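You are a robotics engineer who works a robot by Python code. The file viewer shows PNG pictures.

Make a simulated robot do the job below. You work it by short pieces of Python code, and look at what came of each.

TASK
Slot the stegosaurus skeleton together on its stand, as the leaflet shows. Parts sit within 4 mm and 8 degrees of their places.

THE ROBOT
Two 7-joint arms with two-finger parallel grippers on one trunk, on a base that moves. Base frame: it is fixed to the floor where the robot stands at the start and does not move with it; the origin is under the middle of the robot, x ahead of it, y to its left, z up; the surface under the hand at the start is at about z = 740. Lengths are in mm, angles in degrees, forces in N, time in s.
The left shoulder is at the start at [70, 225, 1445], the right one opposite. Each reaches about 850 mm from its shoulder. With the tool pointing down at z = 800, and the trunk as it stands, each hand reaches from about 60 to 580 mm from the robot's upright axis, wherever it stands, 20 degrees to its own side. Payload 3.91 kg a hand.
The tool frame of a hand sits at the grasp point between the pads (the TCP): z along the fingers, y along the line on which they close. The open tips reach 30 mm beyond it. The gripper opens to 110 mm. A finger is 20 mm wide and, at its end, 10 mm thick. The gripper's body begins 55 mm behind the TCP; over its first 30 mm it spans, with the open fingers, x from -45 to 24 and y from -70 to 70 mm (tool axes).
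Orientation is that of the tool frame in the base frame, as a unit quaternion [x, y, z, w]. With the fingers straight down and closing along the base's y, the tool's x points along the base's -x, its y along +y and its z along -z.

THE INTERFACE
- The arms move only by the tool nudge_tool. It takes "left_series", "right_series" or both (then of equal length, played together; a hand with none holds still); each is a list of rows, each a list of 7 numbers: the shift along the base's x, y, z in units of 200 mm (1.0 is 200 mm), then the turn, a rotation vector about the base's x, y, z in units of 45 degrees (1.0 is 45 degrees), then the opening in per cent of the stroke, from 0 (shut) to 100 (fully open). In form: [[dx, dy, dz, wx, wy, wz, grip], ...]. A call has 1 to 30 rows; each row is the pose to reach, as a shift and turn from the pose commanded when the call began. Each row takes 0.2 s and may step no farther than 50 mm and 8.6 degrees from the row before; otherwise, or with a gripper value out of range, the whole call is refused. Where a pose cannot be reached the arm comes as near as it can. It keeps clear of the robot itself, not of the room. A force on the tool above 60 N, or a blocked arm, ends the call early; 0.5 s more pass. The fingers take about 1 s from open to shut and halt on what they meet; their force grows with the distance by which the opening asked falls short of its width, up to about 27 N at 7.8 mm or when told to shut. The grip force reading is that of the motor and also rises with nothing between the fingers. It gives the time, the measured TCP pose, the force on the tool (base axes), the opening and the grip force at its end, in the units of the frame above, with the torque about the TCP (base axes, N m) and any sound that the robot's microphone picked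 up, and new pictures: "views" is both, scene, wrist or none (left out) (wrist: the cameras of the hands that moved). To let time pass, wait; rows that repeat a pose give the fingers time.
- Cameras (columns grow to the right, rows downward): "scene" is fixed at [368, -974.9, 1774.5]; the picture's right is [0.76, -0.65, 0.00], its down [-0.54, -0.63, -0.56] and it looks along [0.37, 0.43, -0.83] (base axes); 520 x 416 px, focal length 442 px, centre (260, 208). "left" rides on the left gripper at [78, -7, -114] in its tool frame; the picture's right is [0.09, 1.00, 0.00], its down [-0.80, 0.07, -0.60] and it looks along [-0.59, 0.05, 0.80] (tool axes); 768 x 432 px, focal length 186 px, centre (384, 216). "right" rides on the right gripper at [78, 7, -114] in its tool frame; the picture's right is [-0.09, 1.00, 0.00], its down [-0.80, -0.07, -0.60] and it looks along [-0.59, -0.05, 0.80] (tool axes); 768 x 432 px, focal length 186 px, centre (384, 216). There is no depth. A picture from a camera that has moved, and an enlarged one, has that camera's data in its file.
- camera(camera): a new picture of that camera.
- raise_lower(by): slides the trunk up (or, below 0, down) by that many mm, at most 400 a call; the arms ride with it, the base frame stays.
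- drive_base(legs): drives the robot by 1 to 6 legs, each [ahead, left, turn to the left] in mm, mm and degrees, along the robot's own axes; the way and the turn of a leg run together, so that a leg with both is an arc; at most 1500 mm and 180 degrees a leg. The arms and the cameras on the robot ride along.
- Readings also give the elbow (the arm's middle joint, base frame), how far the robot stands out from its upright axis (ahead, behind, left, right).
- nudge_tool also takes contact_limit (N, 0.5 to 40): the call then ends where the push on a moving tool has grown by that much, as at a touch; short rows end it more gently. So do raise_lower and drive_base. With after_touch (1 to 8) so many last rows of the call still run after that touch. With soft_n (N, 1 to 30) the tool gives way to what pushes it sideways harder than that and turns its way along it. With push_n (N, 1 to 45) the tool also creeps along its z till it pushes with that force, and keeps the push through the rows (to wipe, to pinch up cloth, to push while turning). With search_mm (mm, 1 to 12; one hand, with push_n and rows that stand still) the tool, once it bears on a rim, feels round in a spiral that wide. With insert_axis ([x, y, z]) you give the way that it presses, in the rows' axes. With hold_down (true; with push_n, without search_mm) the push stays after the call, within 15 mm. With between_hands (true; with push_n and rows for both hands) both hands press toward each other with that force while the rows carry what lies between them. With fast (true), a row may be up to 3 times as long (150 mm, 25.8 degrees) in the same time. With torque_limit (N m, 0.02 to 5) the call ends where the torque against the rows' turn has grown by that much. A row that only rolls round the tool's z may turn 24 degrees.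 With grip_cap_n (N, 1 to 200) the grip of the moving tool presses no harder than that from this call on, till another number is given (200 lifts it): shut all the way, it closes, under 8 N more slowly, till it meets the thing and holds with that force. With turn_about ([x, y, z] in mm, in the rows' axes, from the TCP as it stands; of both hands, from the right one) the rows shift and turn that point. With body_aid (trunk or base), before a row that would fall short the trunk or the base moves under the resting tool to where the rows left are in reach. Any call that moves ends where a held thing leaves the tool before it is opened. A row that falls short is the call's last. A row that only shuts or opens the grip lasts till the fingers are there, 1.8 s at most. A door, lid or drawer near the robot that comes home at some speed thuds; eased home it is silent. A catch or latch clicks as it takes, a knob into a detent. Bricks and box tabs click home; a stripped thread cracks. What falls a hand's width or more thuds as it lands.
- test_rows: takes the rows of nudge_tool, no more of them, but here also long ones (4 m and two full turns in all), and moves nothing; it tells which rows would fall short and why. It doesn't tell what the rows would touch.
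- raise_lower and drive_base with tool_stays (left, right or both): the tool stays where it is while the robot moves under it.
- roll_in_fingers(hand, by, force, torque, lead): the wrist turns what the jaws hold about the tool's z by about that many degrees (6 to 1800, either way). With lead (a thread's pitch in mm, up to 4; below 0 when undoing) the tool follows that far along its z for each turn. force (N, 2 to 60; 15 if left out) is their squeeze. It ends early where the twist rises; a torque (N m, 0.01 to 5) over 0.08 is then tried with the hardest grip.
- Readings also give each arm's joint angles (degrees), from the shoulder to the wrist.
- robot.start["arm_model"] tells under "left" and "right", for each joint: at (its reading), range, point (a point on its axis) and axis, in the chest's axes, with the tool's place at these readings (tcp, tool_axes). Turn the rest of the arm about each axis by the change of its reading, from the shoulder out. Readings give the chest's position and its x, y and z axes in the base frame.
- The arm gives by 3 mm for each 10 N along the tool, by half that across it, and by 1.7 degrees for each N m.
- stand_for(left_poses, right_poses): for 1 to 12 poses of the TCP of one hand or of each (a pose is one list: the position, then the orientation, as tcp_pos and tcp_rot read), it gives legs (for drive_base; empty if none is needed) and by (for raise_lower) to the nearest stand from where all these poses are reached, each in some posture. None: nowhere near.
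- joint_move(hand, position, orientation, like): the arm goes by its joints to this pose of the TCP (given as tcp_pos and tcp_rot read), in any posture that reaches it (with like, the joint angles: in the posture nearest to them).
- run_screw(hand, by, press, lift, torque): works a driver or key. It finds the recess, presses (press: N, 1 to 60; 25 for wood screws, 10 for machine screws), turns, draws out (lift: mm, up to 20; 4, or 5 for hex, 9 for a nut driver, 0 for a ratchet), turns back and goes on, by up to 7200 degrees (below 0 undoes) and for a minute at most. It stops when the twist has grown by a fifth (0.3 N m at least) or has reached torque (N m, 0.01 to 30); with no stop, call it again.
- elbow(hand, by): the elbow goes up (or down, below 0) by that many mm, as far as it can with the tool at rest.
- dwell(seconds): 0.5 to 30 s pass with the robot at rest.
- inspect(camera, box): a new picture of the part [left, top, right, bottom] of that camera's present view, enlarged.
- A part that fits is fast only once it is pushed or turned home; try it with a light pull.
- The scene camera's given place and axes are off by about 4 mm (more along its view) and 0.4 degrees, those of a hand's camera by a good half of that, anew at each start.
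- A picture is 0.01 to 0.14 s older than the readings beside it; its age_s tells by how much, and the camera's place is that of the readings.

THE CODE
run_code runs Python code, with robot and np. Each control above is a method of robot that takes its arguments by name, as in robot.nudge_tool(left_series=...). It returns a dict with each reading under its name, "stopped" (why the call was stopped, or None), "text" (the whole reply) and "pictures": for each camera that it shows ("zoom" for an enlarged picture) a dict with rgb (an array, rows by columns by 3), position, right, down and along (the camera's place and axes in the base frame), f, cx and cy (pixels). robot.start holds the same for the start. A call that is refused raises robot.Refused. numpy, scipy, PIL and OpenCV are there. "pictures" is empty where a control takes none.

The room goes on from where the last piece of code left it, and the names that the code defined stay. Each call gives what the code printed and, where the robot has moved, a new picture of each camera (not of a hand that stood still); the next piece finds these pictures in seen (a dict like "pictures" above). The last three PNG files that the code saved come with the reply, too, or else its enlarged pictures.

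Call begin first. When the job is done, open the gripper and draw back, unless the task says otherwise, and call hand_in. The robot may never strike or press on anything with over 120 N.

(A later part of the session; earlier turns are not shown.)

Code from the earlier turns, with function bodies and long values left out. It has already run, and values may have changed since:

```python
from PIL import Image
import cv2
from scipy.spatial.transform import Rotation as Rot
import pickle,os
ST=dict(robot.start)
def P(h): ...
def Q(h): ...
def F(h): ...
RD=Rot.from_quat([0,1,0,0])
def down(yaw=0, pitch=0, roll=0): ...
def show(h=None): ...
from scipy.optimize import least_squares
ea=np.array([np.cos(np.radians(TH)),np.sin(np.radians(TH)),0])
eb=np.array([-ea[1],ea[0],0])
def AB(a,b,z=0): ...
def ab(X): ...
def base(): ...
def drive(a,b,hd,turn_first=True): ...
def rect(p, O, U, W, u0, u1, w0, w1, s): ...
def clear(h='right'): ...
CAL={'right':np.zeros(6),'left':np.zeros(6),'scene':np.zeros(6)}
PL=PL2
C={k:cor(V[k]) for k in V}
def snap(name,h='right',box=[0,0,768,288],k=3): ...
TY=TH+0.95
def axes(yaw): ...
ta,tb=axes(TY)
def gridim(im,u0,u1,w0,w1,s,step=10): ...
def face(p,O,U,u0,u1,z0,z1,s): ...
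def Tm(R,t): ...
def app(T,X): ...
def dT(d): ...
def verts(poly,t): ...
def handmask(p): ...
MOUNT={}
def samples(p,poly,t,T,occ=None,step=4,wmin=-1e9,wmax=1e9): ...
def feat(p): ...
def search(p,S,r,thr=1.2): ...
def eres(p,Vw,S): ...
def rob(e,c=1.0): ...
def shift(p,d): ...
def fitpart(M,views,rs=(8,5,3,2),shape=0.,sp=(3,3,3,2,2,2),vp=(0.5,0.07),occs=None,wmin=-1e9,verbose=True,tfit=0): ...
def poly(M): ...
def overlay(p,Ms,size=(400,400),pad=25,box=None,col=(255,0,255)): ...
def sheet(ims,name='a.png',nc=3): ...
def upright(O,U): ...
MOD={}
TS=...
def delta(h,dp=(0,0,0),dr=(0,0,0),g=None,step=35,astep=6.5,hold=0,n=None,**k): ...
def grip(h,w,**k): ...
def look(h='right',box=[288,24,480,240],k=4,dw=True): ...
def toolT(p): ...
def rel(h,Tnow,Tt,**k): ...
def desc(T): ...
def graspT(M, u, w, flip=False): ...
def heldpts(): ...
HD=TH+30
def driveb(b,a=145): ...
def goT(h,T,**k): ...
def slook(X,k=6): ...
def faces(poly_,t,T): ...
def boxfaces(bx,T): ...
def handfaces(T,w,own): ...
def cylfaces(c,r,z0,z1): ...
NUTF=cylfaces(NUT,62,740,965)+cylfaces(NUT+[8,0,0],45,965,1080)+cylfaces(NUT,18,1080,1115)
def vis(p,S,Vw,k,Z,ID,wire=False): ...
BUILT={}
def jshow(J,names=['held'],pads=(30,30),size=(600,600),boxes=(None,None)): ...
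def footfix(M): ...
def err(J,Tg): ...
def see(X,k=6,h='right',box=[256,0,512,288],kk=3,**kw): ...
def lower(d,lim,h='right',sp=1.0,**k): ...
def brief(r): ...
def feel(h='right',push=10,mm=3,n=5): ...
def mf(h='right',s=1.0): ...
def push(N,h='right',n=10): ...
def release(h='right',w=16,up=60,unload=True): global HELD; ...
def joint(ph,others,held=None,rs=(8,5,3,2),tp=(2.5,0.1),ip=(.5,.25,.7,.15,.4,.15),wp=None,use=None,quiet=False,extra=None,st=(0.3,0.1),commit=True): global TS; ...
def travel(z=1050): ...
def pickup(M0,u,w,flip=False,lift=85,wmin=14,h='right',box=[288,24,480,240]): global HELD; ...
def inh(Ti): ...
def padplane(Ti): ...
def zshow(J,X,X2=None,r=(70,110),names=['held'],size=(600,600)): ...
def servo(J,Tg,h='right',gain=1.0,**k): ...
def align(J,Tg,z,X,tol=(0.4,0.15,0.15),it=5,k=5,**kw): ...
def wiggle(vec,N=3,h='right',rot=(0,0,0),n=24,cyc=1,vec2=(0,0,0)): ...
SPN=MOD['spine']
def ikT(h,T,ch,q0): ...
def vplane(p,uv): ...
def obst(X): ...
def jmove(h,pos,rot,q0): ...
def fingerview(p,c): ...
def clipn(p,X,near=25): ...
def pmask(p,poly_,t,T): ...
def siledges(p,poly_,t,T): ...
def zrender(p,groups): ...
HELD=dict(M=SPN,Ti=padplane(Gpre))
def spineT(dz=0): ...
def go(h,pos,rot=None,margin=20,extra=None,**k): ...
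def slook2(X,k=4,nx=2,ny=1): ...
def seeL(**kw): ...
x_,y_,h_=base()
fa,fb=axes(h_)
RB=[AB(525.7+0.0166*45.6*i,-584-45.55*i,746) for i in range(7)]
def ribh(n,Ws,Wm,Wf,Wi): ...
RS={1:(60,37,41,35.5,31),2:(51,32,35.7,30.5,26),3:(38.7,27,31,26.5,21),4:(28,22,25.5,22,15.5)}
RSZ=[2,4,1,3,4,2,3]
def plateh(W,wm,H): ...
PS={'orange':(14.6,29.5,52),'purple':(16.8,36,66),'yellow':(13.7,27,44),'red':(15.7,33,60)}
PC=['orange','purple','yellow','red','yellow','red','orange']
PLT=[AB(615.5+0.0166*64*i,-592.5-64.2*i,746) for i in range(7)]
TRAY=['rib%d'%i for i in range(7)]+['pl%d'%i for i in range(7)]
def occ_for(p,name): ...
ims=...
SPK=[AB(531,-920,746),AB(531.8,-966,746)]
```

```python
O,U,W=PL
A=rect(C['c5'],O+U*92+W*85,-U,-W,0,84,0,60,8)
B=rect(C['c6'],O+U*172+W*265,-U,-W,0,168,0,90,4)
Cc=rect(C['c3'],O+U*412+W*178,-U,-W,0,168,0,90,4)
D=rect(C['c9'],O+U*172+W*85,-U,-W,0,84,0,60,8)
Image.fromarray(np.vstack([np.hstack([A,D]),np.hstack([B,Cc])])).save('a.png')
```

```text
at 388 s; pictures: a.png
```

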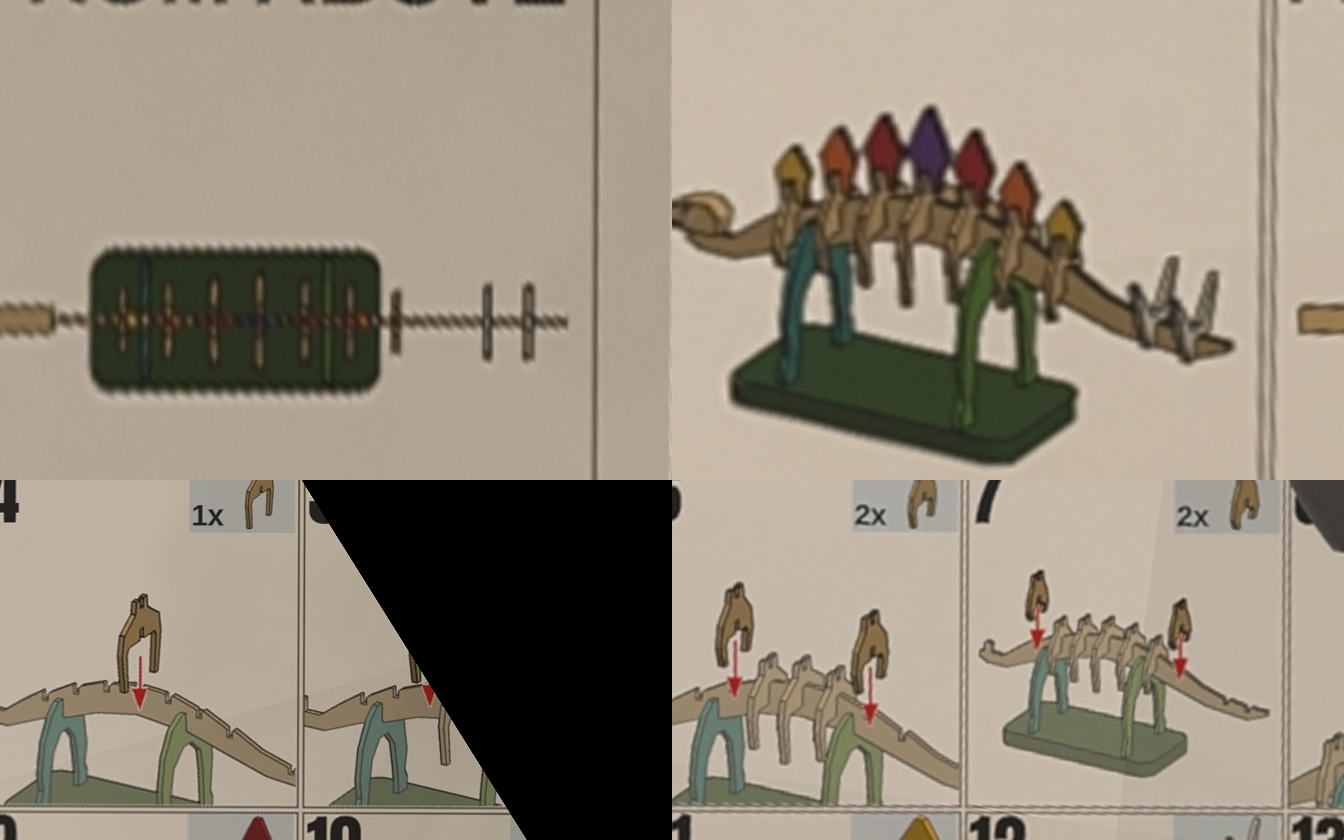

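```python
import inspect as _i
def joint(ph,others,held=None,rs=(8,5,3,2),tp=(2.5,0.1),ip=(.5,.25,.7,.15,.4,.15),wp=None,use=None,quiet=False,extra=None,st=(0.3,0.1),commit=True,built=True):
    global TS
    h=ph['cam']; T0=toolT(ph); views=[ph]+others; W_=dict(BUILT) if built else {}; W_.update(extra or {}); names=list(W_); wp=wp or {}
    for p in views: feat(p)
    free=[n for n in names if n in wp]; no=len(others)
    if not built: st=(1e-4,1e-5)
    op=[[.05,.05,.05,.002,.002,.005] if p['cam']=='scene' else [2,2,2,.15,.15,.15] for p in others]
    pr=np.r_[[tp[0]]*3,[tp[1]]*3,ip,st[0],st[0],st[1],np.ravel(op),np.array([wp[n] for n in free]).ravel()]; x=np.zeros(len(pr)); o2=15+6*no
    TS0=TS.copy(); TSi=np.linalg.inv(TS0); LV={n:verts(poly(M),M['t']) for n,M in W_.items()}
    if held: LV['held']=verts(poly(held['M']),held['M']['t'])
    def un(x):
        Tt=T0@dT(x[:6]); q=dict(ph); Tc=Tt@MOUNT[h]; q['position']=Tc[:3,3]; q['right'],q['down'],q['along']=Tc[:3,:3].T
        Ts=TS0@dT([x[12],x[13],0,0,0,x[14]]); D0=Ts@TSi; DD={}; ob={}
        vs=[q]+[shift(p,x[15+6*i:21+6*i]) for i,p in enumerate(others)]
        for n in names:
            M=W_[n]; D=DD.get(M.get('parent'),D0); T=D@M['T']
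            if n in free:
                i=free.index(n); d=dT(x[o2+6*i:o2+6+6*i]); c=np.array(M.get('piv',(0,0,0)),float); d[:3,3]+=c-d[:3,:3]@c; T=T@d; D=T@np.linalg.inv(M['T'])
            DD[n]=D; ob[n]=dict(M,T=T)
        Ti=None
        if held:
            Ti=dT(x[6:12])@held['Ti']; ob['held']=dict(held['M'],T=Tt@Ti)
        return Tt,Ti,vs,ob,Ts
    for r in rs:
        Tt,Ti,vs,ob,Ts=un(x); Ss=[]
        for vi,p in enumerate(vs):
            gr=[(k,faces(poly(M),M['t'],M['T'])) for k,M in enumerate(ob.values())]+[(100,handfaces(Tt,ph['w'],vi==0)),(101,NUTF)]
            if vi and p['cam']!='scene': gr.append((102,handfaces(toolT(p),p['w'],True)))
            Z,ID=zrender(p,gr)
            for k,(n,M) in enumerate(ob.items()):
                if (use is not None and n not in use and n!='held') or not (ID==k).any(): continue
                S=samples(p,poly(M),M['t'],M['T'],wmin=M.get('wmin',-1e9) if n!='held' else -1e9,step=3); S=vis(p,S,app(M['T'],LV[n]),k,Z,ID)
                if len(S): S=search(p,S,r)
                if len(S): Ss.append((vi,n,S))
        def parts(y):
            Tt,Ti,vs,ob,Ts=un(y*pr); VV={n:app(M['T'],LV[n]) for n,M in ob.items()}
            return [eres(vs[vi],VV[n],S) for vi,n,S in Ss]
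        s=least_squares(lambda y:np.r_[rob(np.concatenate(parts(y)),max(0.5,r/4))/0.7,y],x/pr,max_nfev=10); x=s.x*pr
    Tt,Ti,vs,ob,Ts=un(x); E=parts(s.x)
    if not quiet:
        print(' '.join('%d:%s %d/%.2f'%(vi,n,len(S),np.median(abs(e))) for (vi,n,S),e in zip(Ss,E)))
        print(' dtool',x[:3].round(2),'dinhand',x[6:12].round(2) if held else '','dstand',x[12:15].round(2),{n:x[o2+6*i:o2+6+6*i].round(2).tolist() for i,n in enumerate(free) if abs(x[o2+6*i:o2+6+6*i]).max()>0.25})
    if commit and built:
        TS=Ts
        for n in BUILT: BUILT[n]=ob[n]
    return dict(Tt=Tt,Ti=Ti,vs=vs,ob=ob,med=float(np.median(abs(np.concatenate(E)))))
def trayfit(name,quiet=True,rs=(12,6,3,2)):
    p=look(box=[256,0,512,288],k=3)
    return joint(p,[],None,extra={n:dict(MOD[n],wmin=MOD[n].get('wmin',9)) for n in TRAY},built=False,tp=(1.0,.08),wp={name:(.2,.2,.2,.5,.1,.15)},quiet=quiet,rs=rs)
def pick(name,w,u=0,flip=False,open_=18,lift=60,hover=38):
    global HELD
    M0=MOD[name]; G=graspT(M0,u,w,flip); grip('right',open_)
    go('right',np.r_[G[:2,3],max(930,G[2,3]+hover)],Rot.from_matrix(G[:3,:3])); goT('right',Tm(np.eye(3),[0,0,hover])@G)
    J=trayfit(name); G=graspT(J['ob'][name],u,w,flip); e=desc(np.linalg.inv(J['Tt'])@G); print('hover',e,'med',round(J['med'],2))
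    if abs(e[:2]).max()>4 or J['med']>0.6: raise Exception('unexpected pose')
    r=rel('right',J['Tt'],G,contact_limit=4)
    if r['stopped']: raise Exception('touched on the way down')
    for i in range(3):
        J=trayfit(name); G=graspT(J['ob'][name],u,w,flip); e=desc(np.linalg.inv(J['Tt'])@G); print('at',e,'med',round(J['med'],2))
        if (abs(e[1])<0.7 and abs(e[0])<1.3 and abs(e[2])<1.0) or i==2: break
        delta('right',0.7*(G[:3,3]-J['Tt'][:3,3]))
    Gpre=np.linalg.inv(J['Tt'])@J['ob'][name]['T']
    grip('right',8,hold=1); grip('right',0,hold=1); print('grip',ST['right_grip_width'],ST['right_grip_force'],F('right'))
    r=delta('right',(0,0,15),contact_limit=6)
    if r['stopped']: raise Exception('stuck on lifting')
    TRAY.remove(name); delta('right',(0,0,lift-15))
    HELD=dict(M=M0,Ti=padplane(Gpre),name=name)
    p=look(box=[256,0,512,288],k=3); J=joint(p,[],HELD,built=False,tp=(.01,.001),ip=(.3,.2,.3,.1,.2,.1),commit=False,quiet=True); HELD['Ti']=J['Ti']
    print('inhand',inh(HELD['Ti']),'med',round(J['med'],2),'w',ST['right_grip_width']); return J
def ribn(name): return MOD[name]['h'][-1,1]
go('right',AB(560,-720,950),down(TY))
J=pick('rib2',ribn('rib2')+47)
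sheet([overlay(J['vs'][0],[J['ob']['held']],(500,500),pad=60)],nc=1)
```

```text
hover [ 0.6   0.54 38.07  0.12 -0.14 -0.2 ] med 0.27
at [-0.76 -0.12 -0.01  0.16 -0.16 -0.26] med 0.31
grip 5.3 26.9 [-0.6 -0.9 -0.9]
inhand [ -0.62  -0.09 106.74  -0.11  -0.01  -0.13] med 0.35 w 5.3
at 400 s; pictures: scene, right, a.png
```

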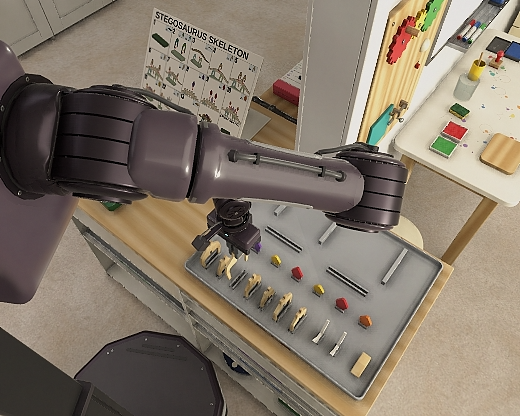

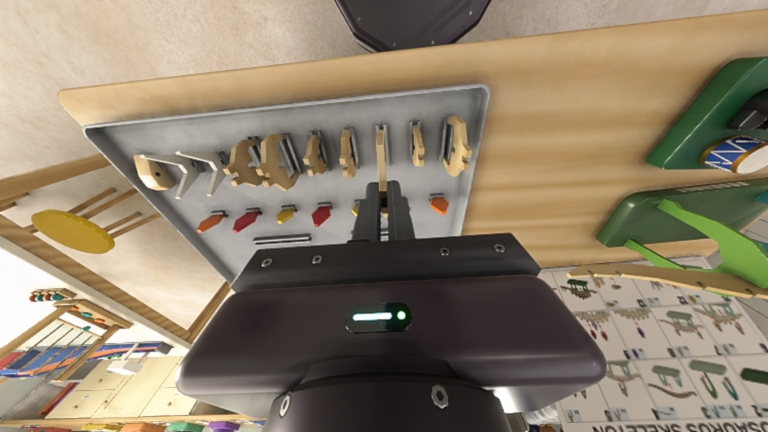

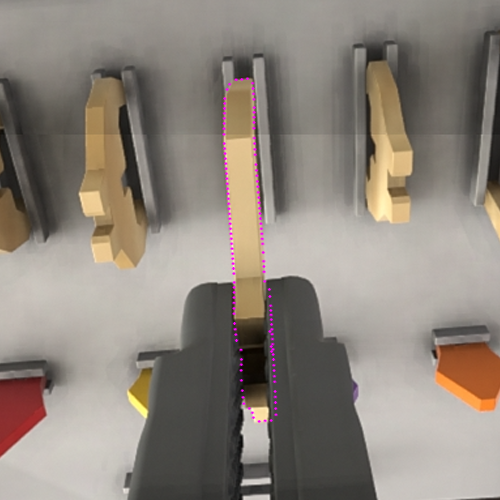

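```python
h=SPN['h']; NOT=[(h[i+2:i+4].mean(0)) for i in [8+6*j for j in range(7)]+[51,57]]; print(np.round(NOT,1).tolist())
RQ=np.array([[0,1,0],[-1,0,0],[0,0,1.]])
def ribT(j,dz=0,M=None):
    M=M or HELD['M']; return BUILT['spine']['T']@Tm(RQ,[NOT[j][0],0,NOT[j][1]-M['h'][-1,1]+dz])
def travel(z=1075):
    x,y,h=base(); b=ab([x,y,0])[1]
    if P('right')[2]<z-70: go('right',np.r_[P('right')[:2],z-50],extra=heldpts())
    yaw=(Q('right')*RD.inv()).as_euler('ZYX',degrees=True)[0]
    go('right',AB(690,b-130,z),down(yaw if yaw>25 else 25),extra=heldpts())
WP={'teal':(.02,.02,.03,.7,.02,.02),'green':(.02,.02,.03,.7,.02,.02),'spine':(1.2,.15,.15,.5,.05,.05)}
def seeR(X,quiet=True,ip=(.25,.06,.25,.05,.15,.05),rs=(8,5,3,2),wp=None,k=6,nx=1):
    p=look(box=[192,0,576,216],k=4); s=slook2(X,k,nx,1)
    J=joint(p,[s],HELD,ip=ip,wp=dict(WP,**(wp or {})),quiet=quiet,rs=rs,st=(.2,.07))
    if HELD: HELD['Ti']=J['Ti']
    return J
def notchX(j,dz=10): return app(BUILT['spine']['T'],[NOT[j][0],0,NOT[j][1]+dz])
travel(); driveb(-100)
j=3
goT('right',ribT(j,110)@np.linalg.inv(HELD['Ti'])); goT('right',ribT(j,40)@np.linalg.inv(HELD['Ti'])); show('right'); print(clear())
J=seeR(notchX(j),quiet=False,rs=(14,8,5,3,2),ip=(.6,.1,.6,.1,.4,.1)); print(err(J,ribT(j)))
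zshow(J,notchX(j),r=(260,200),names=['held','spine'])
```

```text
[[-113.9, -1.8], [-76.1, 14.2], [-38.4, 25.3], [-0.4, 31.4], [37.9, 29.4], [75.7, 20.5], [113.7, 6.5], [189.8, -19.3], [223.7, -23.4]]
drive clear [ 80. 209. 151. 228.] 190
drive None [150.  -99.8] 40.6
right [703.3 -20.3 992.2] ypr [13.89 -0.48  0.17] F [0.5, -0.1, 0.0] T [-0.03, 0.01, -0.01] w 5.3 gf 26.7 elb [641.8, -286.3, 1357.7] J [60.0, 57.8, -84.9, 91.4, -68.8, -16.2, 146.3]
149
0:teal 157/0.18 0:green 186/0.33 0:spine 760/0.28 0:held 138/0.26 1:teal 117/0.17 1:green 100/0.19 1:spine 266/0.20 1:held 187/0.15
 dtool [ 0.37 -2.29 -1.39] dinhand [ 0.02 -0.06 -0.3  -0.14 -0.11 -0.17] dstand [ 0.04 -0.02  0.01] {'spine': [-0.35, 0.07, -0.07, 0.03, -0.03, 0.03]}
[-0.83  0.67 40.87 -0.37  0.34 -0.12]
at 409 s; pictures: scene, right, left, a.png
```

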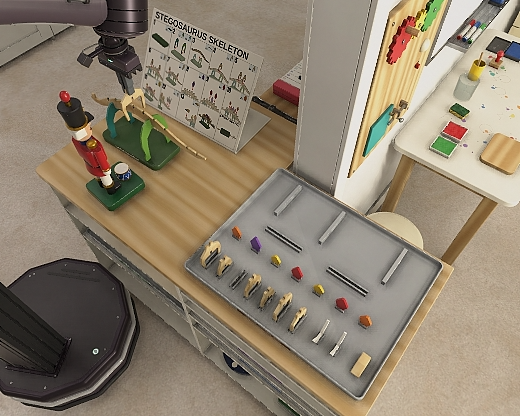

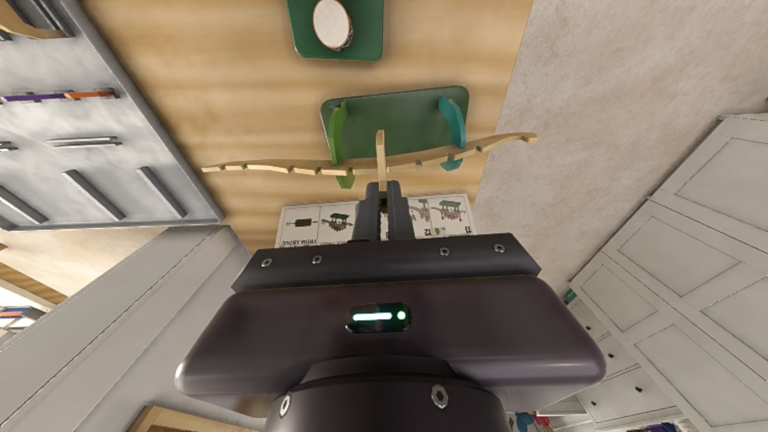

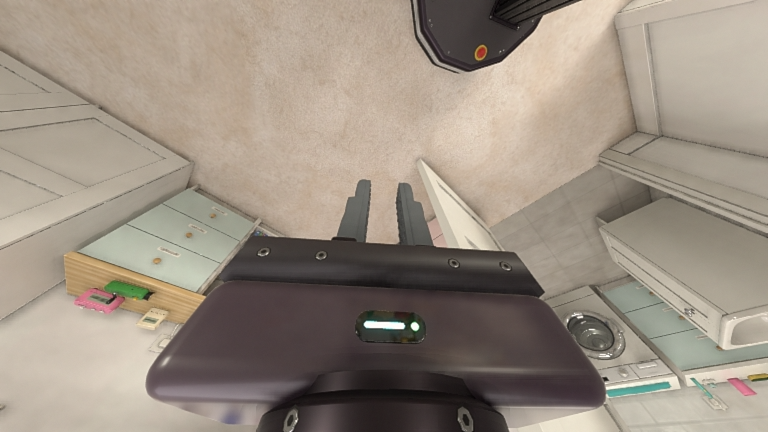

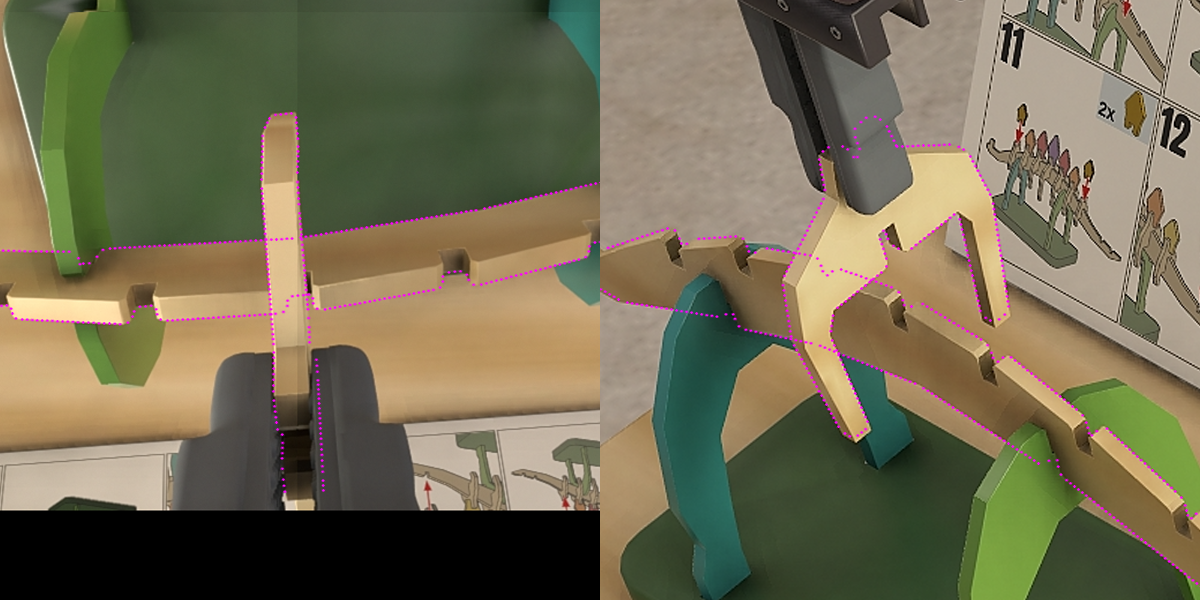

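```python
def errp(J,Tg):
    D=np.linalg.inv(Tg)@J['ob']['held']['T']; c=np.array(HELD.get('pt',[0,0,HELD['M']['h'][-1,1]])); return np.r_[app(D,c)-c,desc(D)[3:]].round(2)
def insert(J,TF,X,z1=25,z2=14.5,lim=3,zend=0.3,tol=0.6,**kw):
    servo(J,TF(z1),contact_limit=lim); J=seeR(X,**kw); e=errp(J,TF(0)); print('z1',e,round(J['med'],2))
    for i in range(3):
        if abs(e[:2]).max()<tol+0.25: break
        servo(J,TF(z1),gain=0.7); J=seeR(X,**kw); e=errp(J,TF(0)); print('z1',e)
    r=servo(J,TF(z2),n=6,contact_limit=lim); J=seeR(X,**kw); e=errp(J,TF(0)); print('z2',e,F('right'))
    if r['stopped']: return J,False
    for i in range(3):
        if abs(e[:2]).max()<tol: break
        servo(J,TF(z2),gain=0.6); J=seeR(X,**kw); e=errp(J,TF(0)); print('z2',e)
    r=servo(J,TF(zend),n=12,contact_limit=lim); J=seeR(X,**kw); e=errp(J,TF(0)); print('end',e,F('right'),ST['right_ft_torque'])
    return J,e[2]<2.5
J,ok=insert(J,lambda dz:ribT(j,dz),notchX(j)); print(ok)
zshow(J,notchX(j),r=(200,150),names=['held','spine'],size=(500,500))
```

```text
z1 [-0.39 -0.53 24.78 -0.03 -0.13 -0.09] 0.25
z2 [-0.28  0.41 14.44 -0.04 -0.18  0.44] [ 0.  -0.1  1.1]
end [-0.12  0.38  0.29  0.01 -0.98 -0.08] [ 0.5 -0.1 -0.2] [0.01, 0.0, 0.0]
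True
at 416 s; pictures: scene, right, a.png
```

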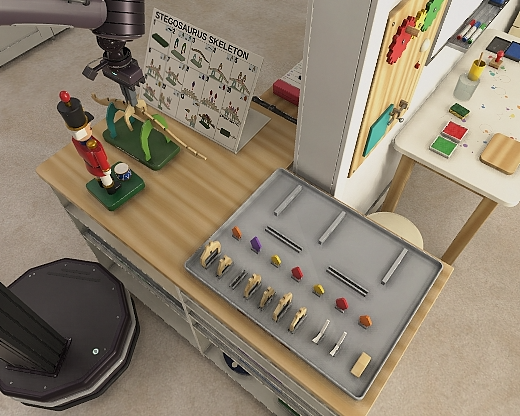

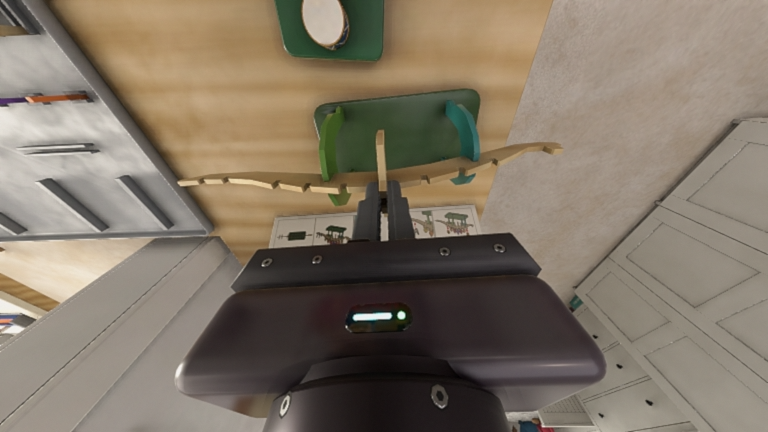

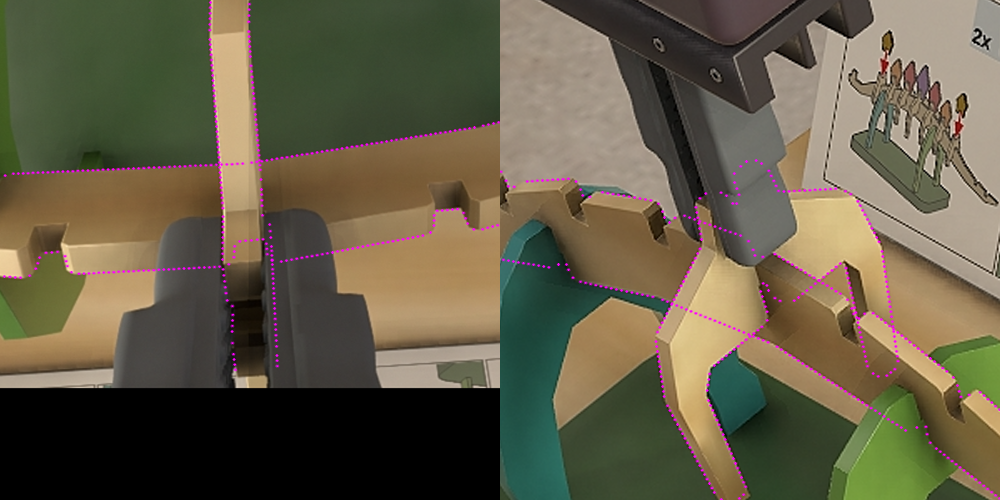

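```python
def finish(J,TF,X,N=4,up=50,w=14,piv=None,parent='spine',**kw):
    global HELD
    name=HELD['name']; M=HELD['M']
    if N: 
        r=push(N,n=8); J=seeR(X,**kw); print('pushed',errp(J,TF(0,M)))
    c=np.array(HELD.get('pt',[0,0,M['h'][-1,1]]))
    BUILT[name]=dict(M,T=J['ob']['held']['T'],piv=tuple(c),parent=parent,wmin=-1e9)
    release(w=w,up=up)
    J=seeR(X,wp={name:(.3,.3,1,1.5,1.5,1)},**kw)
    D=np.linalg.inv(TF(0,M))@BUILT[name]['T']; print('final',name,np.r_[app(D,c)-c,desc(D)[3:]].round(2),'med',round(J['med'],2))
    pickle.dump(dict(MOD=MOD,BUILT=BUILT,TS=TS,CAL=CAL,TRAY=TRAY),open('state.pkl','wb'))
    return J
J=finish(J,lambda dz,M=None:ribT(j,dz,M),notchX(j))
zshow(J,notchX(j),r=(200,150),names=['rib2','spine'],size=(500,500))
```

```text
['t: 418.1'] moved [ 0.1  0.4 -0.4] F [0.4 0.5 4. ] [0.04, -0.01, -0.01]
pushed [-0.08  0.29 -0.03 -0.   -0.35 -0.02]
open 14.4 [0.7 0.7 0.3]
final rib2 [ 0.12  0.19  0.07 -0.08 -0.08 -0.1 ] med 0.23
at 424 s; pictures: scene, right, a.png
```

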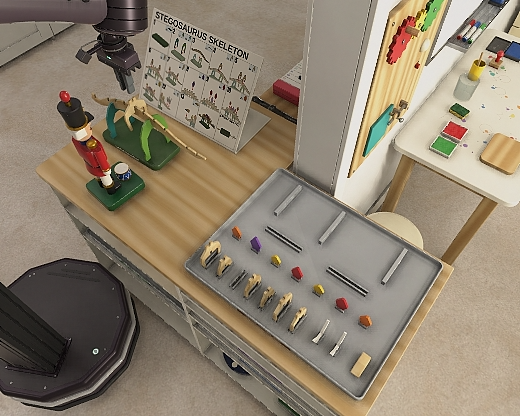

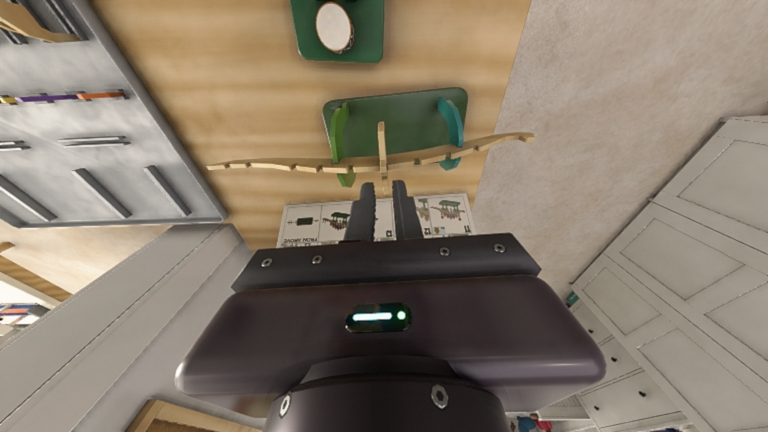

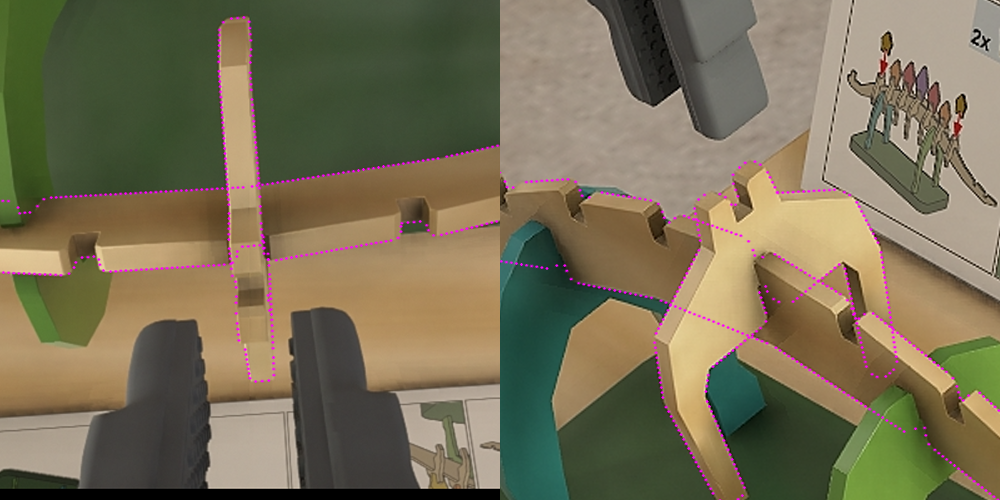

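```python
sph=np.array([(6,23.3),(27.3,55.5),(30.3,55),(17.5,13),(12.3,0),(4.7,0),(3.2,1.5),(3.2,10)])
for i in range(2): MOD['sp%d'%i]=dict(h=sph,t=5.9,T=upright(SPK[i]-1.8*ta,-ta))
TRAY+=['sp0','sp1']; TRAY.append('rib2'); ims=[]
for n in ['pl%d'%i for i in range(7)]+['sp0','sp1']:
    vs_=[C[k] for k in (['r0','r1','r2','t7','t8','t9','t10','t0','t4','f0','g0'] if n[0]=='p' else ['r0','r1','r2','t7','t10','t4'])]; oc=[occ_for(p,n) for p in vs_]
    M,vs=fitpart(MOD[n],vs_,rs=(12,8,4),sp=(2,2,2,1,.3,.3),occs=oc,wmin=12,vp=(0.6,.07),verbose=False)
    M,vs=fitpart(M,vs_,rs=(5,3,2),shape=0.8,sp=(1,1,.3,1,.3,.3),occs=oc,wmin=12,vp=(0.6,.07),verbose=False); MOD[n]=dict(M,wmin=12)
    print(n,ab(M['T'][:3,3]).round(1),M['h'].round(1).tolist()); ims.append(overlay(vs[6 if n[0]=='p' else 3],[M],(220,260),pad=10))
TRAY.remove('rib2'); sheet(ims,'b.png',5)
def totray(name,off=150):
    travel(); driveb(round(ab(MOD[name]['T'][:3,3])[1]+off))
def tostand(TF,X,hi=100,lo=40,rb=-100,**kw):
    travel(); driveb(rb)
    T=TF(hi)@np.linalg.inv(HELD['Ti'])
    go('right',np.r_[T[:2,3],max(T[2,3],1050)],Rot.from_matrix(T[:3,:3]),extra=heldpts()); goT('right',TF(lo)@np.linalg.inv(HELD['Ti'])); print('nut',clear(),'J',ST['right_joint angles'])
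    J=seeR(X,rs=(14,8,5,3,2),ip=(.6,.1,.6,.1,.4,.1),**kw); e=errp(J,TF(0)); print('hover',e,round(J['med'],2))
    if abs(e[:2]).max()>4.5 or J['med']>0.5: raise Exception('unexpected pose at the stand')
    return J
def dorib(name,j,w,N=4):
    totray(name); pick(name,ribn(name)+w)
    TF=lambda dz,M=None:ribT(j,dz,M); X=notchX(j)
    J=tostand(TF,X); J,ok=insert(J,TF,X)
    if ok: J=finish(J,TF,X,N=N)
    zshow(J,X,r=(200,150),names=[name if ok else 'held','spine'],size=(450,450)); return J,ok
J,ok=dorib('rib0',2,47.5); print(ok)
```

```text
pl0 [ 617.7 -588.8  743.7] [[2.8, 51.4], [15.0, 28.9], [10.4, 15.6], [10.0, 0.0], [4.7, 0.0], [3.2, 1.5], [3.2, 10.3]]
pl1 [ 618.9 -655.2  745.4] [[2.8, 65.9], [17.1, 33.7], [10.7, 15.2], [9.8, 0.0], [4.7, 0.0], [3.2, 1.5], [3.2, 10.3]]
pl2 [ 620.9 -720.   743.2] [[2.9, 43.4], [14.4, 25.5], [10.6, 15.9], [10.1, 0.0], [4.7, 0.0], [3.2, 1.5], [3.2, 10.3]]
pl3 [ 622.1 -785.7  742.6] [[2.9, 59.7], [16.1, 32.0], [10.4, 15.7], [10.1, 0.0], [4.7, 0.0], [3.2, 1.5], [3.2, 10.3]]
pl4 [ 623.2 -851.4  743. ] [[2.8, 43.6], [14.4, 25.6], [10.4, 16.0], [10.2, 0.0], [4.7, 0.0], [3.2, 1.5], [3.2, 10.3]]
pl5 [ 624.  -917.2  743.4] [[2.7, 59.4], [16.1, 31.6], [10.4, 15.4], [9.9, 0.0], [4.7, 0.0], [3.2, 1.5], [3.2, 10.3]]
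pl6 [ 623.8 -981.4  744.7] [[2.5, 52.0], [14.8, 29.0], [10.2, 15.5], [9.9, 0.0], [4.7, 0.0], [3.2, 1.5], [3.2, 10.3]]
sp0 [ 529.3 -919.2  746. ] [[5.9, 22.7], [27.8, 55.5], [30.8, 54.7], [17.3, 13.1], [12.3, 0.0], [4.7, 0.0], [3.2, 1.5], [3.2, 10.0]]
sp1 [ 530.1 -965.2  745.8] [[6.0, 22.6], [27.9, 55.5], [30.8, 54.7], [17.3, 13.1], [12.3, 0.0], [4.7, 0.0], [3.2, 1.5], [3.2, 10.0]]
drive clear [ 81. 260. 155. 306.] 191
drive None [ 145.  -437.7] 40.6
hover [ 0.83  0.62 37.01 -0.49 -0.14 -0.26] med 0.26
at [-0.07  0.18  0.34 -0.06  0.11  0.18] med 0.27
grip 5.3 26.6 [ 0.6 -0.6  0.1]
inhand [-0.17 -0.18 98.59 -0.06  0.03 -0.09] med 0.25 w 5.3
drive clear [ 79. 219. 152. 237.] 191
drive None [ 146.3 -100.8] 40.4
nut 158 J [62.6, 51.5, -88.3, 87.3, -68.6, -15.7, 148.6]
hover [ 1.1   3.71 40.78 -0.31  0.02  0.08] 0.22
z1 [ 0.07 -0.52 25.01  0.11  0.3   0.09] 0.22
z2 [-0.27 -0.56 14.69 -0.2  -0.    0.09] [-1.2 -0.3  0.4]
STOPPED: stopped in row 12 (right hand): the force on the tool changed by as much as was asked; the commanded pose now lies on the row's line, as far along as the tool got
end [ 0.02  0.2   2.01  0.17 -0.45  0.07] [-0.1 -0.7  0.5] [-0.04, -0.02, 0.06]
['t: 459.2'] moved [ 0.7  2.2 -0.7] F [1.  0.  4.2] [-0.03, 0.0, -0.03]
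pushed [-0.06  0.29  0.15  0.12 -0.18  0.09]
open 14.6 [-0.7  0.   0. ]
final rib0 [-0.1   0.3   0.13 -0.12 -0.06  0.08] med 0.24
True
at 466 s; pictures: scene, right, left, b.png, a.png
```

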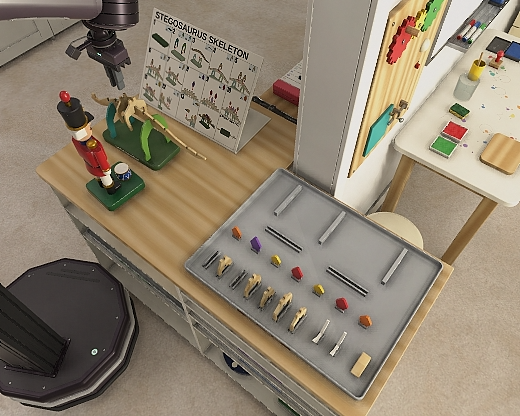

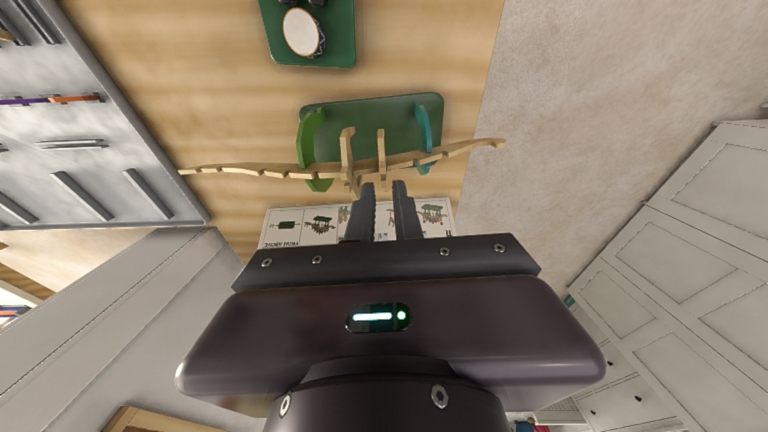

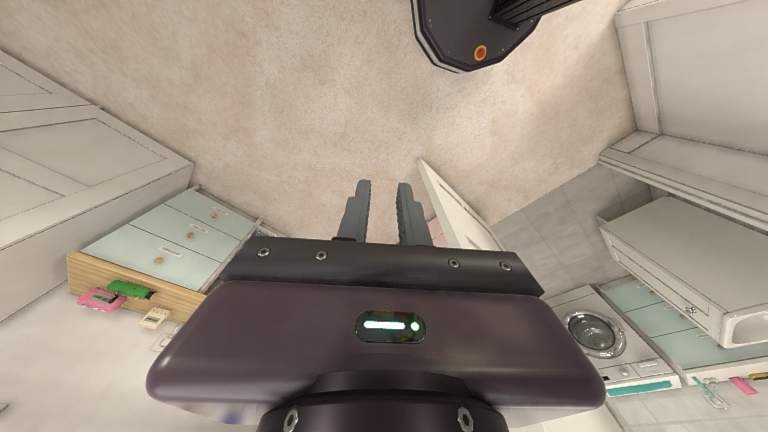

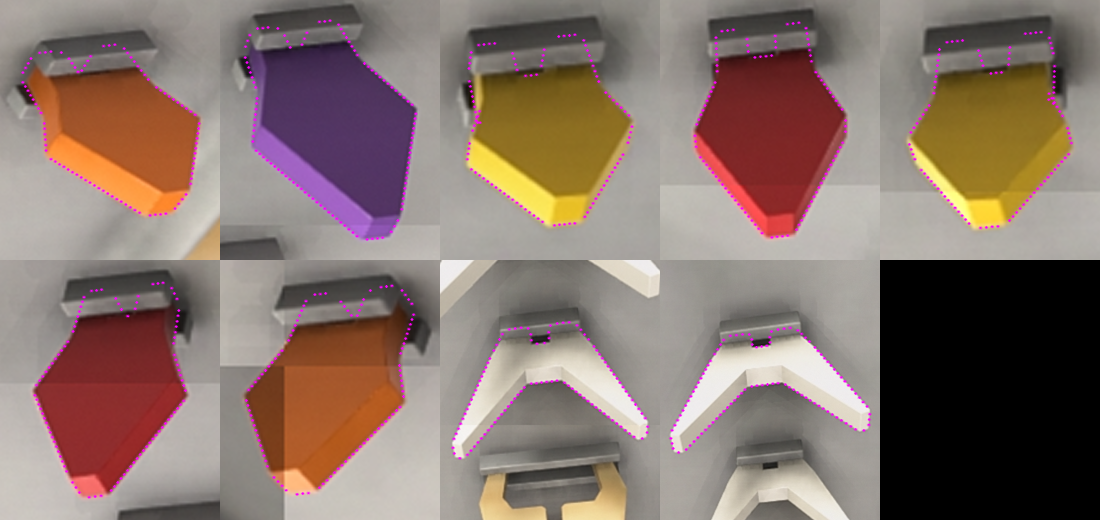

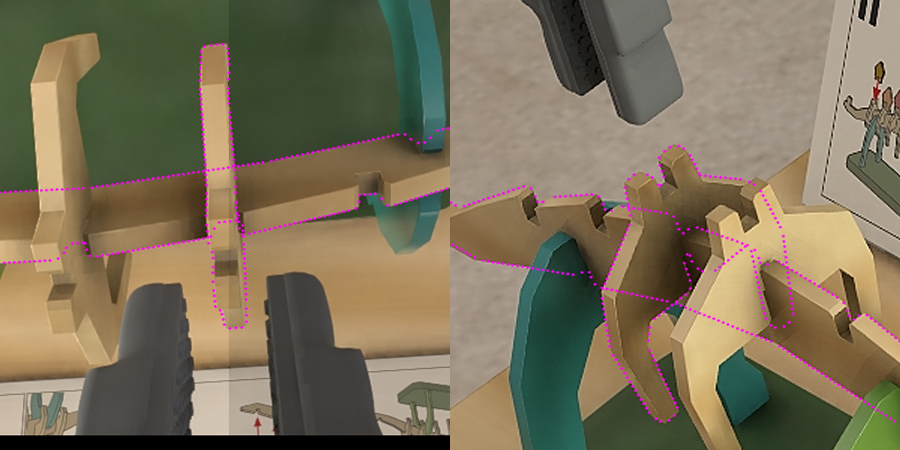

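```python
J,ok=dorib('rib5',4,47.5); print(ok)
```

```text
drive clear [ 78. 258. 151. 302.] 189
drive None [ 138.8 -663.2] 40.3
hover [-0.33  2.98 37.58  0.06  0.06 -0.35] med 0.2
at [ 0.77  0.05 -0.3   0.12 -0.22  0.12] med 0.22
grip 5.5 26.9 [-0.7 -0.2 -0.3]
inhand [ 0.09 -0.21 98.06  0.01 -0.32 -0.07] med 0.27 w 5.5
drive clear [ 86. 214. 147. 237.] 196
drive None [ 151.1 -105.8] 40.1
nut 145 J [58.3, 63.0, -84.2, 93.2, -67.6, -15.0, 142.2]
hover [-0.28  1.33 40.21 -0.03 -0.01  0.09] 0.22
z1 [ 0.35  0.03 25.67 -0.06 -0.02  0.11] 0.23
z2 [ 0.1  -0.36 13.72 -0.08 -0.74  0.03] [-0.6  0.2  0.2]
end [0.04 0.35 0.98 0.17 0.4  0.18] [-0.1  0.9  0.3] [0.01, -0.01, -0.02]
['t: 502.8'] moved [ 0.3  0.7 -1.7] F [0.1 0.4 3.8] [0.01, 0.0, 0.01]
pushed [-0.07  0.32  0.06  0.14  0.2   0.16]
open 14.4 [ 0.1 -0.1 -1. ]
final rib5 [-0.08  0.34  0.11 -0.09 -0.24  0.13] med 0.22
True
at 508 s; pictures: scene, right, left, a.png
```

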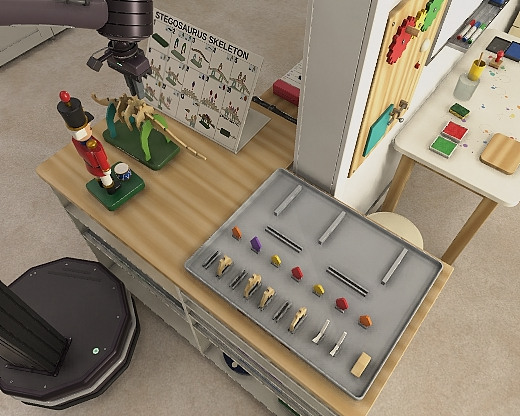

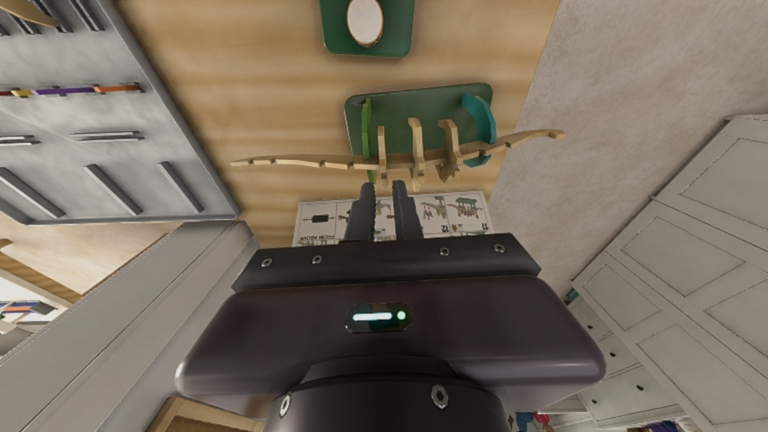

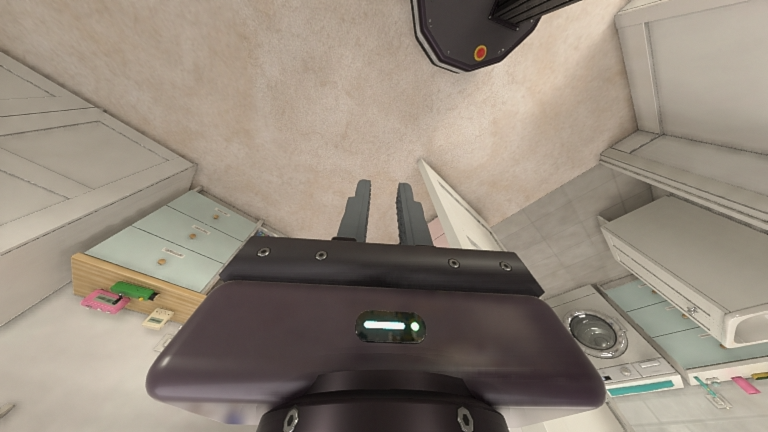

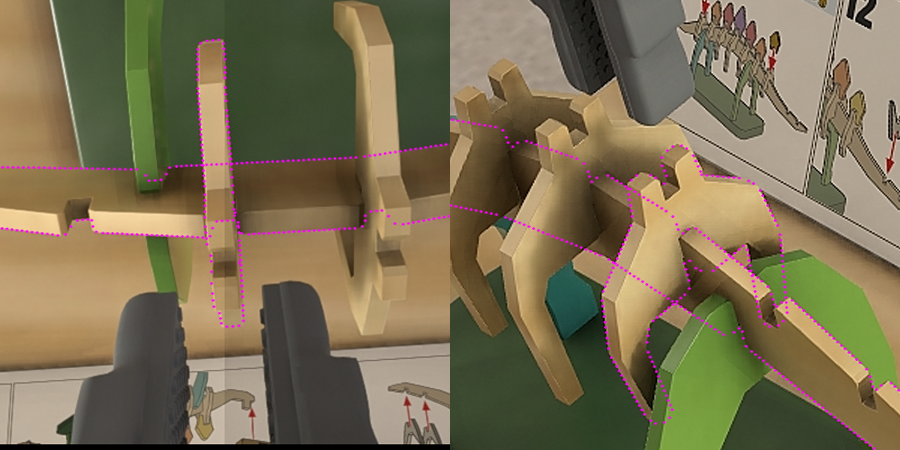

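```python
J,ok=dorib('rib3',1,48); print(ok)
```

```text
drive clear [ 81. 261. 155. 306.] 190
drive None [ 139.6 -566.1] 40.3
hover [-0.28  0.81 38.91  0.16 -0.14  0.04] med 0.27
at [-0.37 -0.27 -0.07  0.25 -0.23 -0.04] med 0.2
grip 5.4 27.0 [0.3 0.2 0.6]
inhand [-0.92 -0.33 86.54  0.01 -0.31 -0.06] med 0.44 w 5.4
drive clear [ 84. 223. 149. 248.] 194
drive None [ 149.3 -104.2] 40.0
nut 177 J [65.0, 44.3, -91.9, 83.0, -67.9, -15.0, 152.0]
hover [-0.79  1.61 40.61 -0.23 -0.01 -0.1 ] 0.27
z1 [-0.04 -0.38 25.35 -0.25 -0.01 -0.07] 0.25
z2 [-0.17 -0.15 15.18  0.25  0.35 -0.06] [0.6 0.  0.2]
end [ 0.11 -0.02  0.12 -0.09  0.13 -0.07] [-0.4 -1.   2.6] [0.02, 0.04, -0.03]
['t: 542.3'] moved [ 0.3  0.2 -0.1] F [-0.9 -0.5  3.7] [-0.02, 0.05, 0.0]
pushed [-0.06 -0.03  0.04 -0.15  0.17  0.04]
open 14.3 [ 0.5 -0.4  0.1]
final rib3 [ 0.02  0.01  0.08  0.02 -0.32  0.57] med 0.25
True
at 547 s; pictures: scene, right, a.png
```

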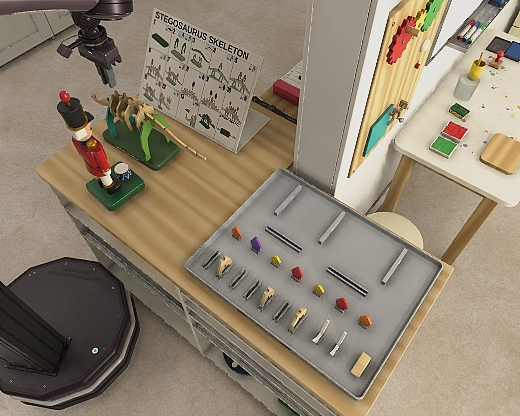

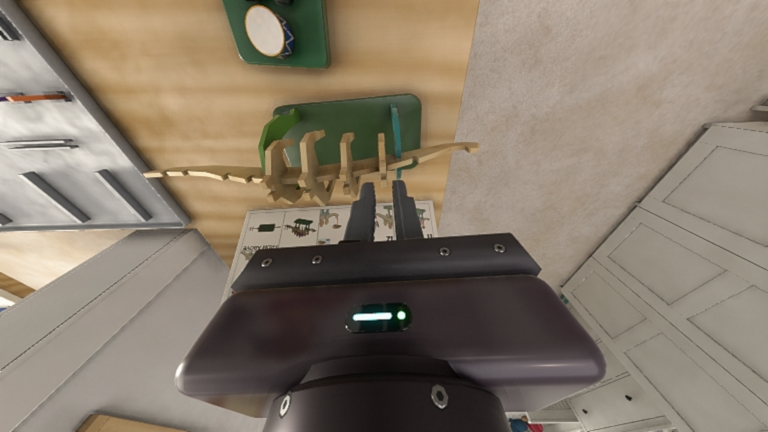

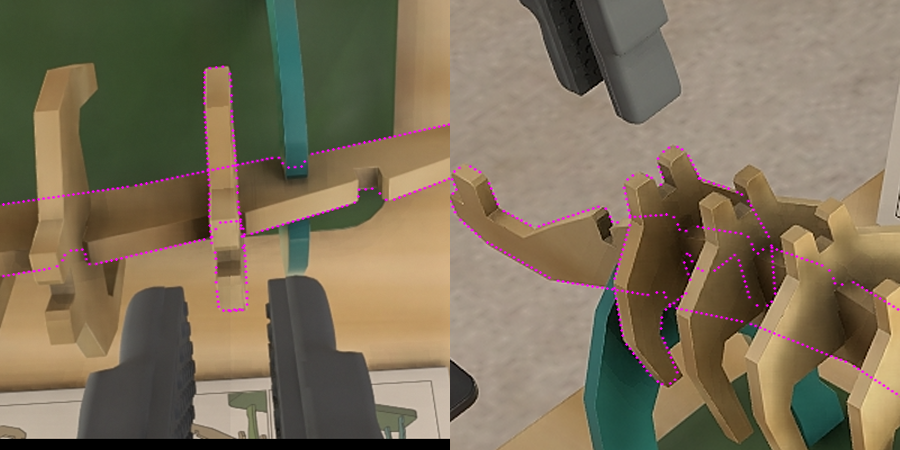

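```python
WP['spine']=(1.2,.15,.4,.5,.3,.05)
def spinestate():
    D=np.linalg.inv(spineT())@BUILT['spine']['T']; print('spine gaps at teal/green',round(app(D,[-95,0,-6.8])[2]+6.8,2),round(app(D,[57,0,11.6])[2]-11.6,2),desc(D),'stand',desc(TS)[[0,1,5]])
def dorib(name,j,w,N=4,zend=0.3):
    totray(name); pick(name,ribn(name)+w)
    TF=lambda dz,M=None:ribT(j,dz,M); X=notchX(j)
    J=tostand(TF,X); J,ok=insert(J,TF,X,zend=zend)
    if ok: J=finish(J,TF,X,N=N)
    spinestate()
    zshow(J,X,r=(200,150),names=[name if ok else 'held','spine'],size=(450,450)); return J,ok
J,ok=dorib('rib6',5,48,N=0,zend=0.9); print(ok)
```

```text
drive clear [ 82. 259. 152. 304.] 192
drive None [ 144.9 -703.5] 40.5
hover [ 0.62  1.19 37.82  0.67  0.04 -0.47] med 0.18
at [-0.68 -0.63 -0.81 -0.22 -0.09  0.16] med 0.16
grip 5.5 27.5 [-0.6  0.4  0.3]
inhand [-0.46 -0.3  85.92 -0.01 -0.03 -0.06] med 0.32 w 5.5
drive clear [ 79. 229. 152. 249.] 189
drive None [144.2 -96.8] 40.7
nut 143 J [60.8, 68.6, -90.8, 93.0, -61.9, -12.0, 137.7]
hover [ 0.61  1.81 40.62 -0.04  0.37  0.31] 0.25
z1 [-0.3   0.15 25.36 -0.19  0.   -0.03] 0.25
z2 [ 0.21 -0.81 14.22 -0.2  -0.14 -0.  ] [ 0.  -0.6  0.1]
z2 [ 0.22 -0.77 14.28 -0.2  -0.1   0.03]
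z2 [-0.37  0.32 14.66  0.27  0.25  0.06]
end [ 0.03  0.13  0.92 -0.06 -0.11  0.13] [-0.4  0.5  0. ] [-0.03, 0.03, -0.02]
open 14.6 [-0.2  0.5 -0.1]
final rib6 [ 0.03  0.17  0.22 -0.   -0.1   0.23] med 0.24
spine gaps at teal/green 0.37 0.08 [-0.23  0.03  0.19  0.18  0.11 -0.1 ] stand [699.93  -2.6   14.26]
True
at 589 s; pictures: scene, right, left, a.png
```

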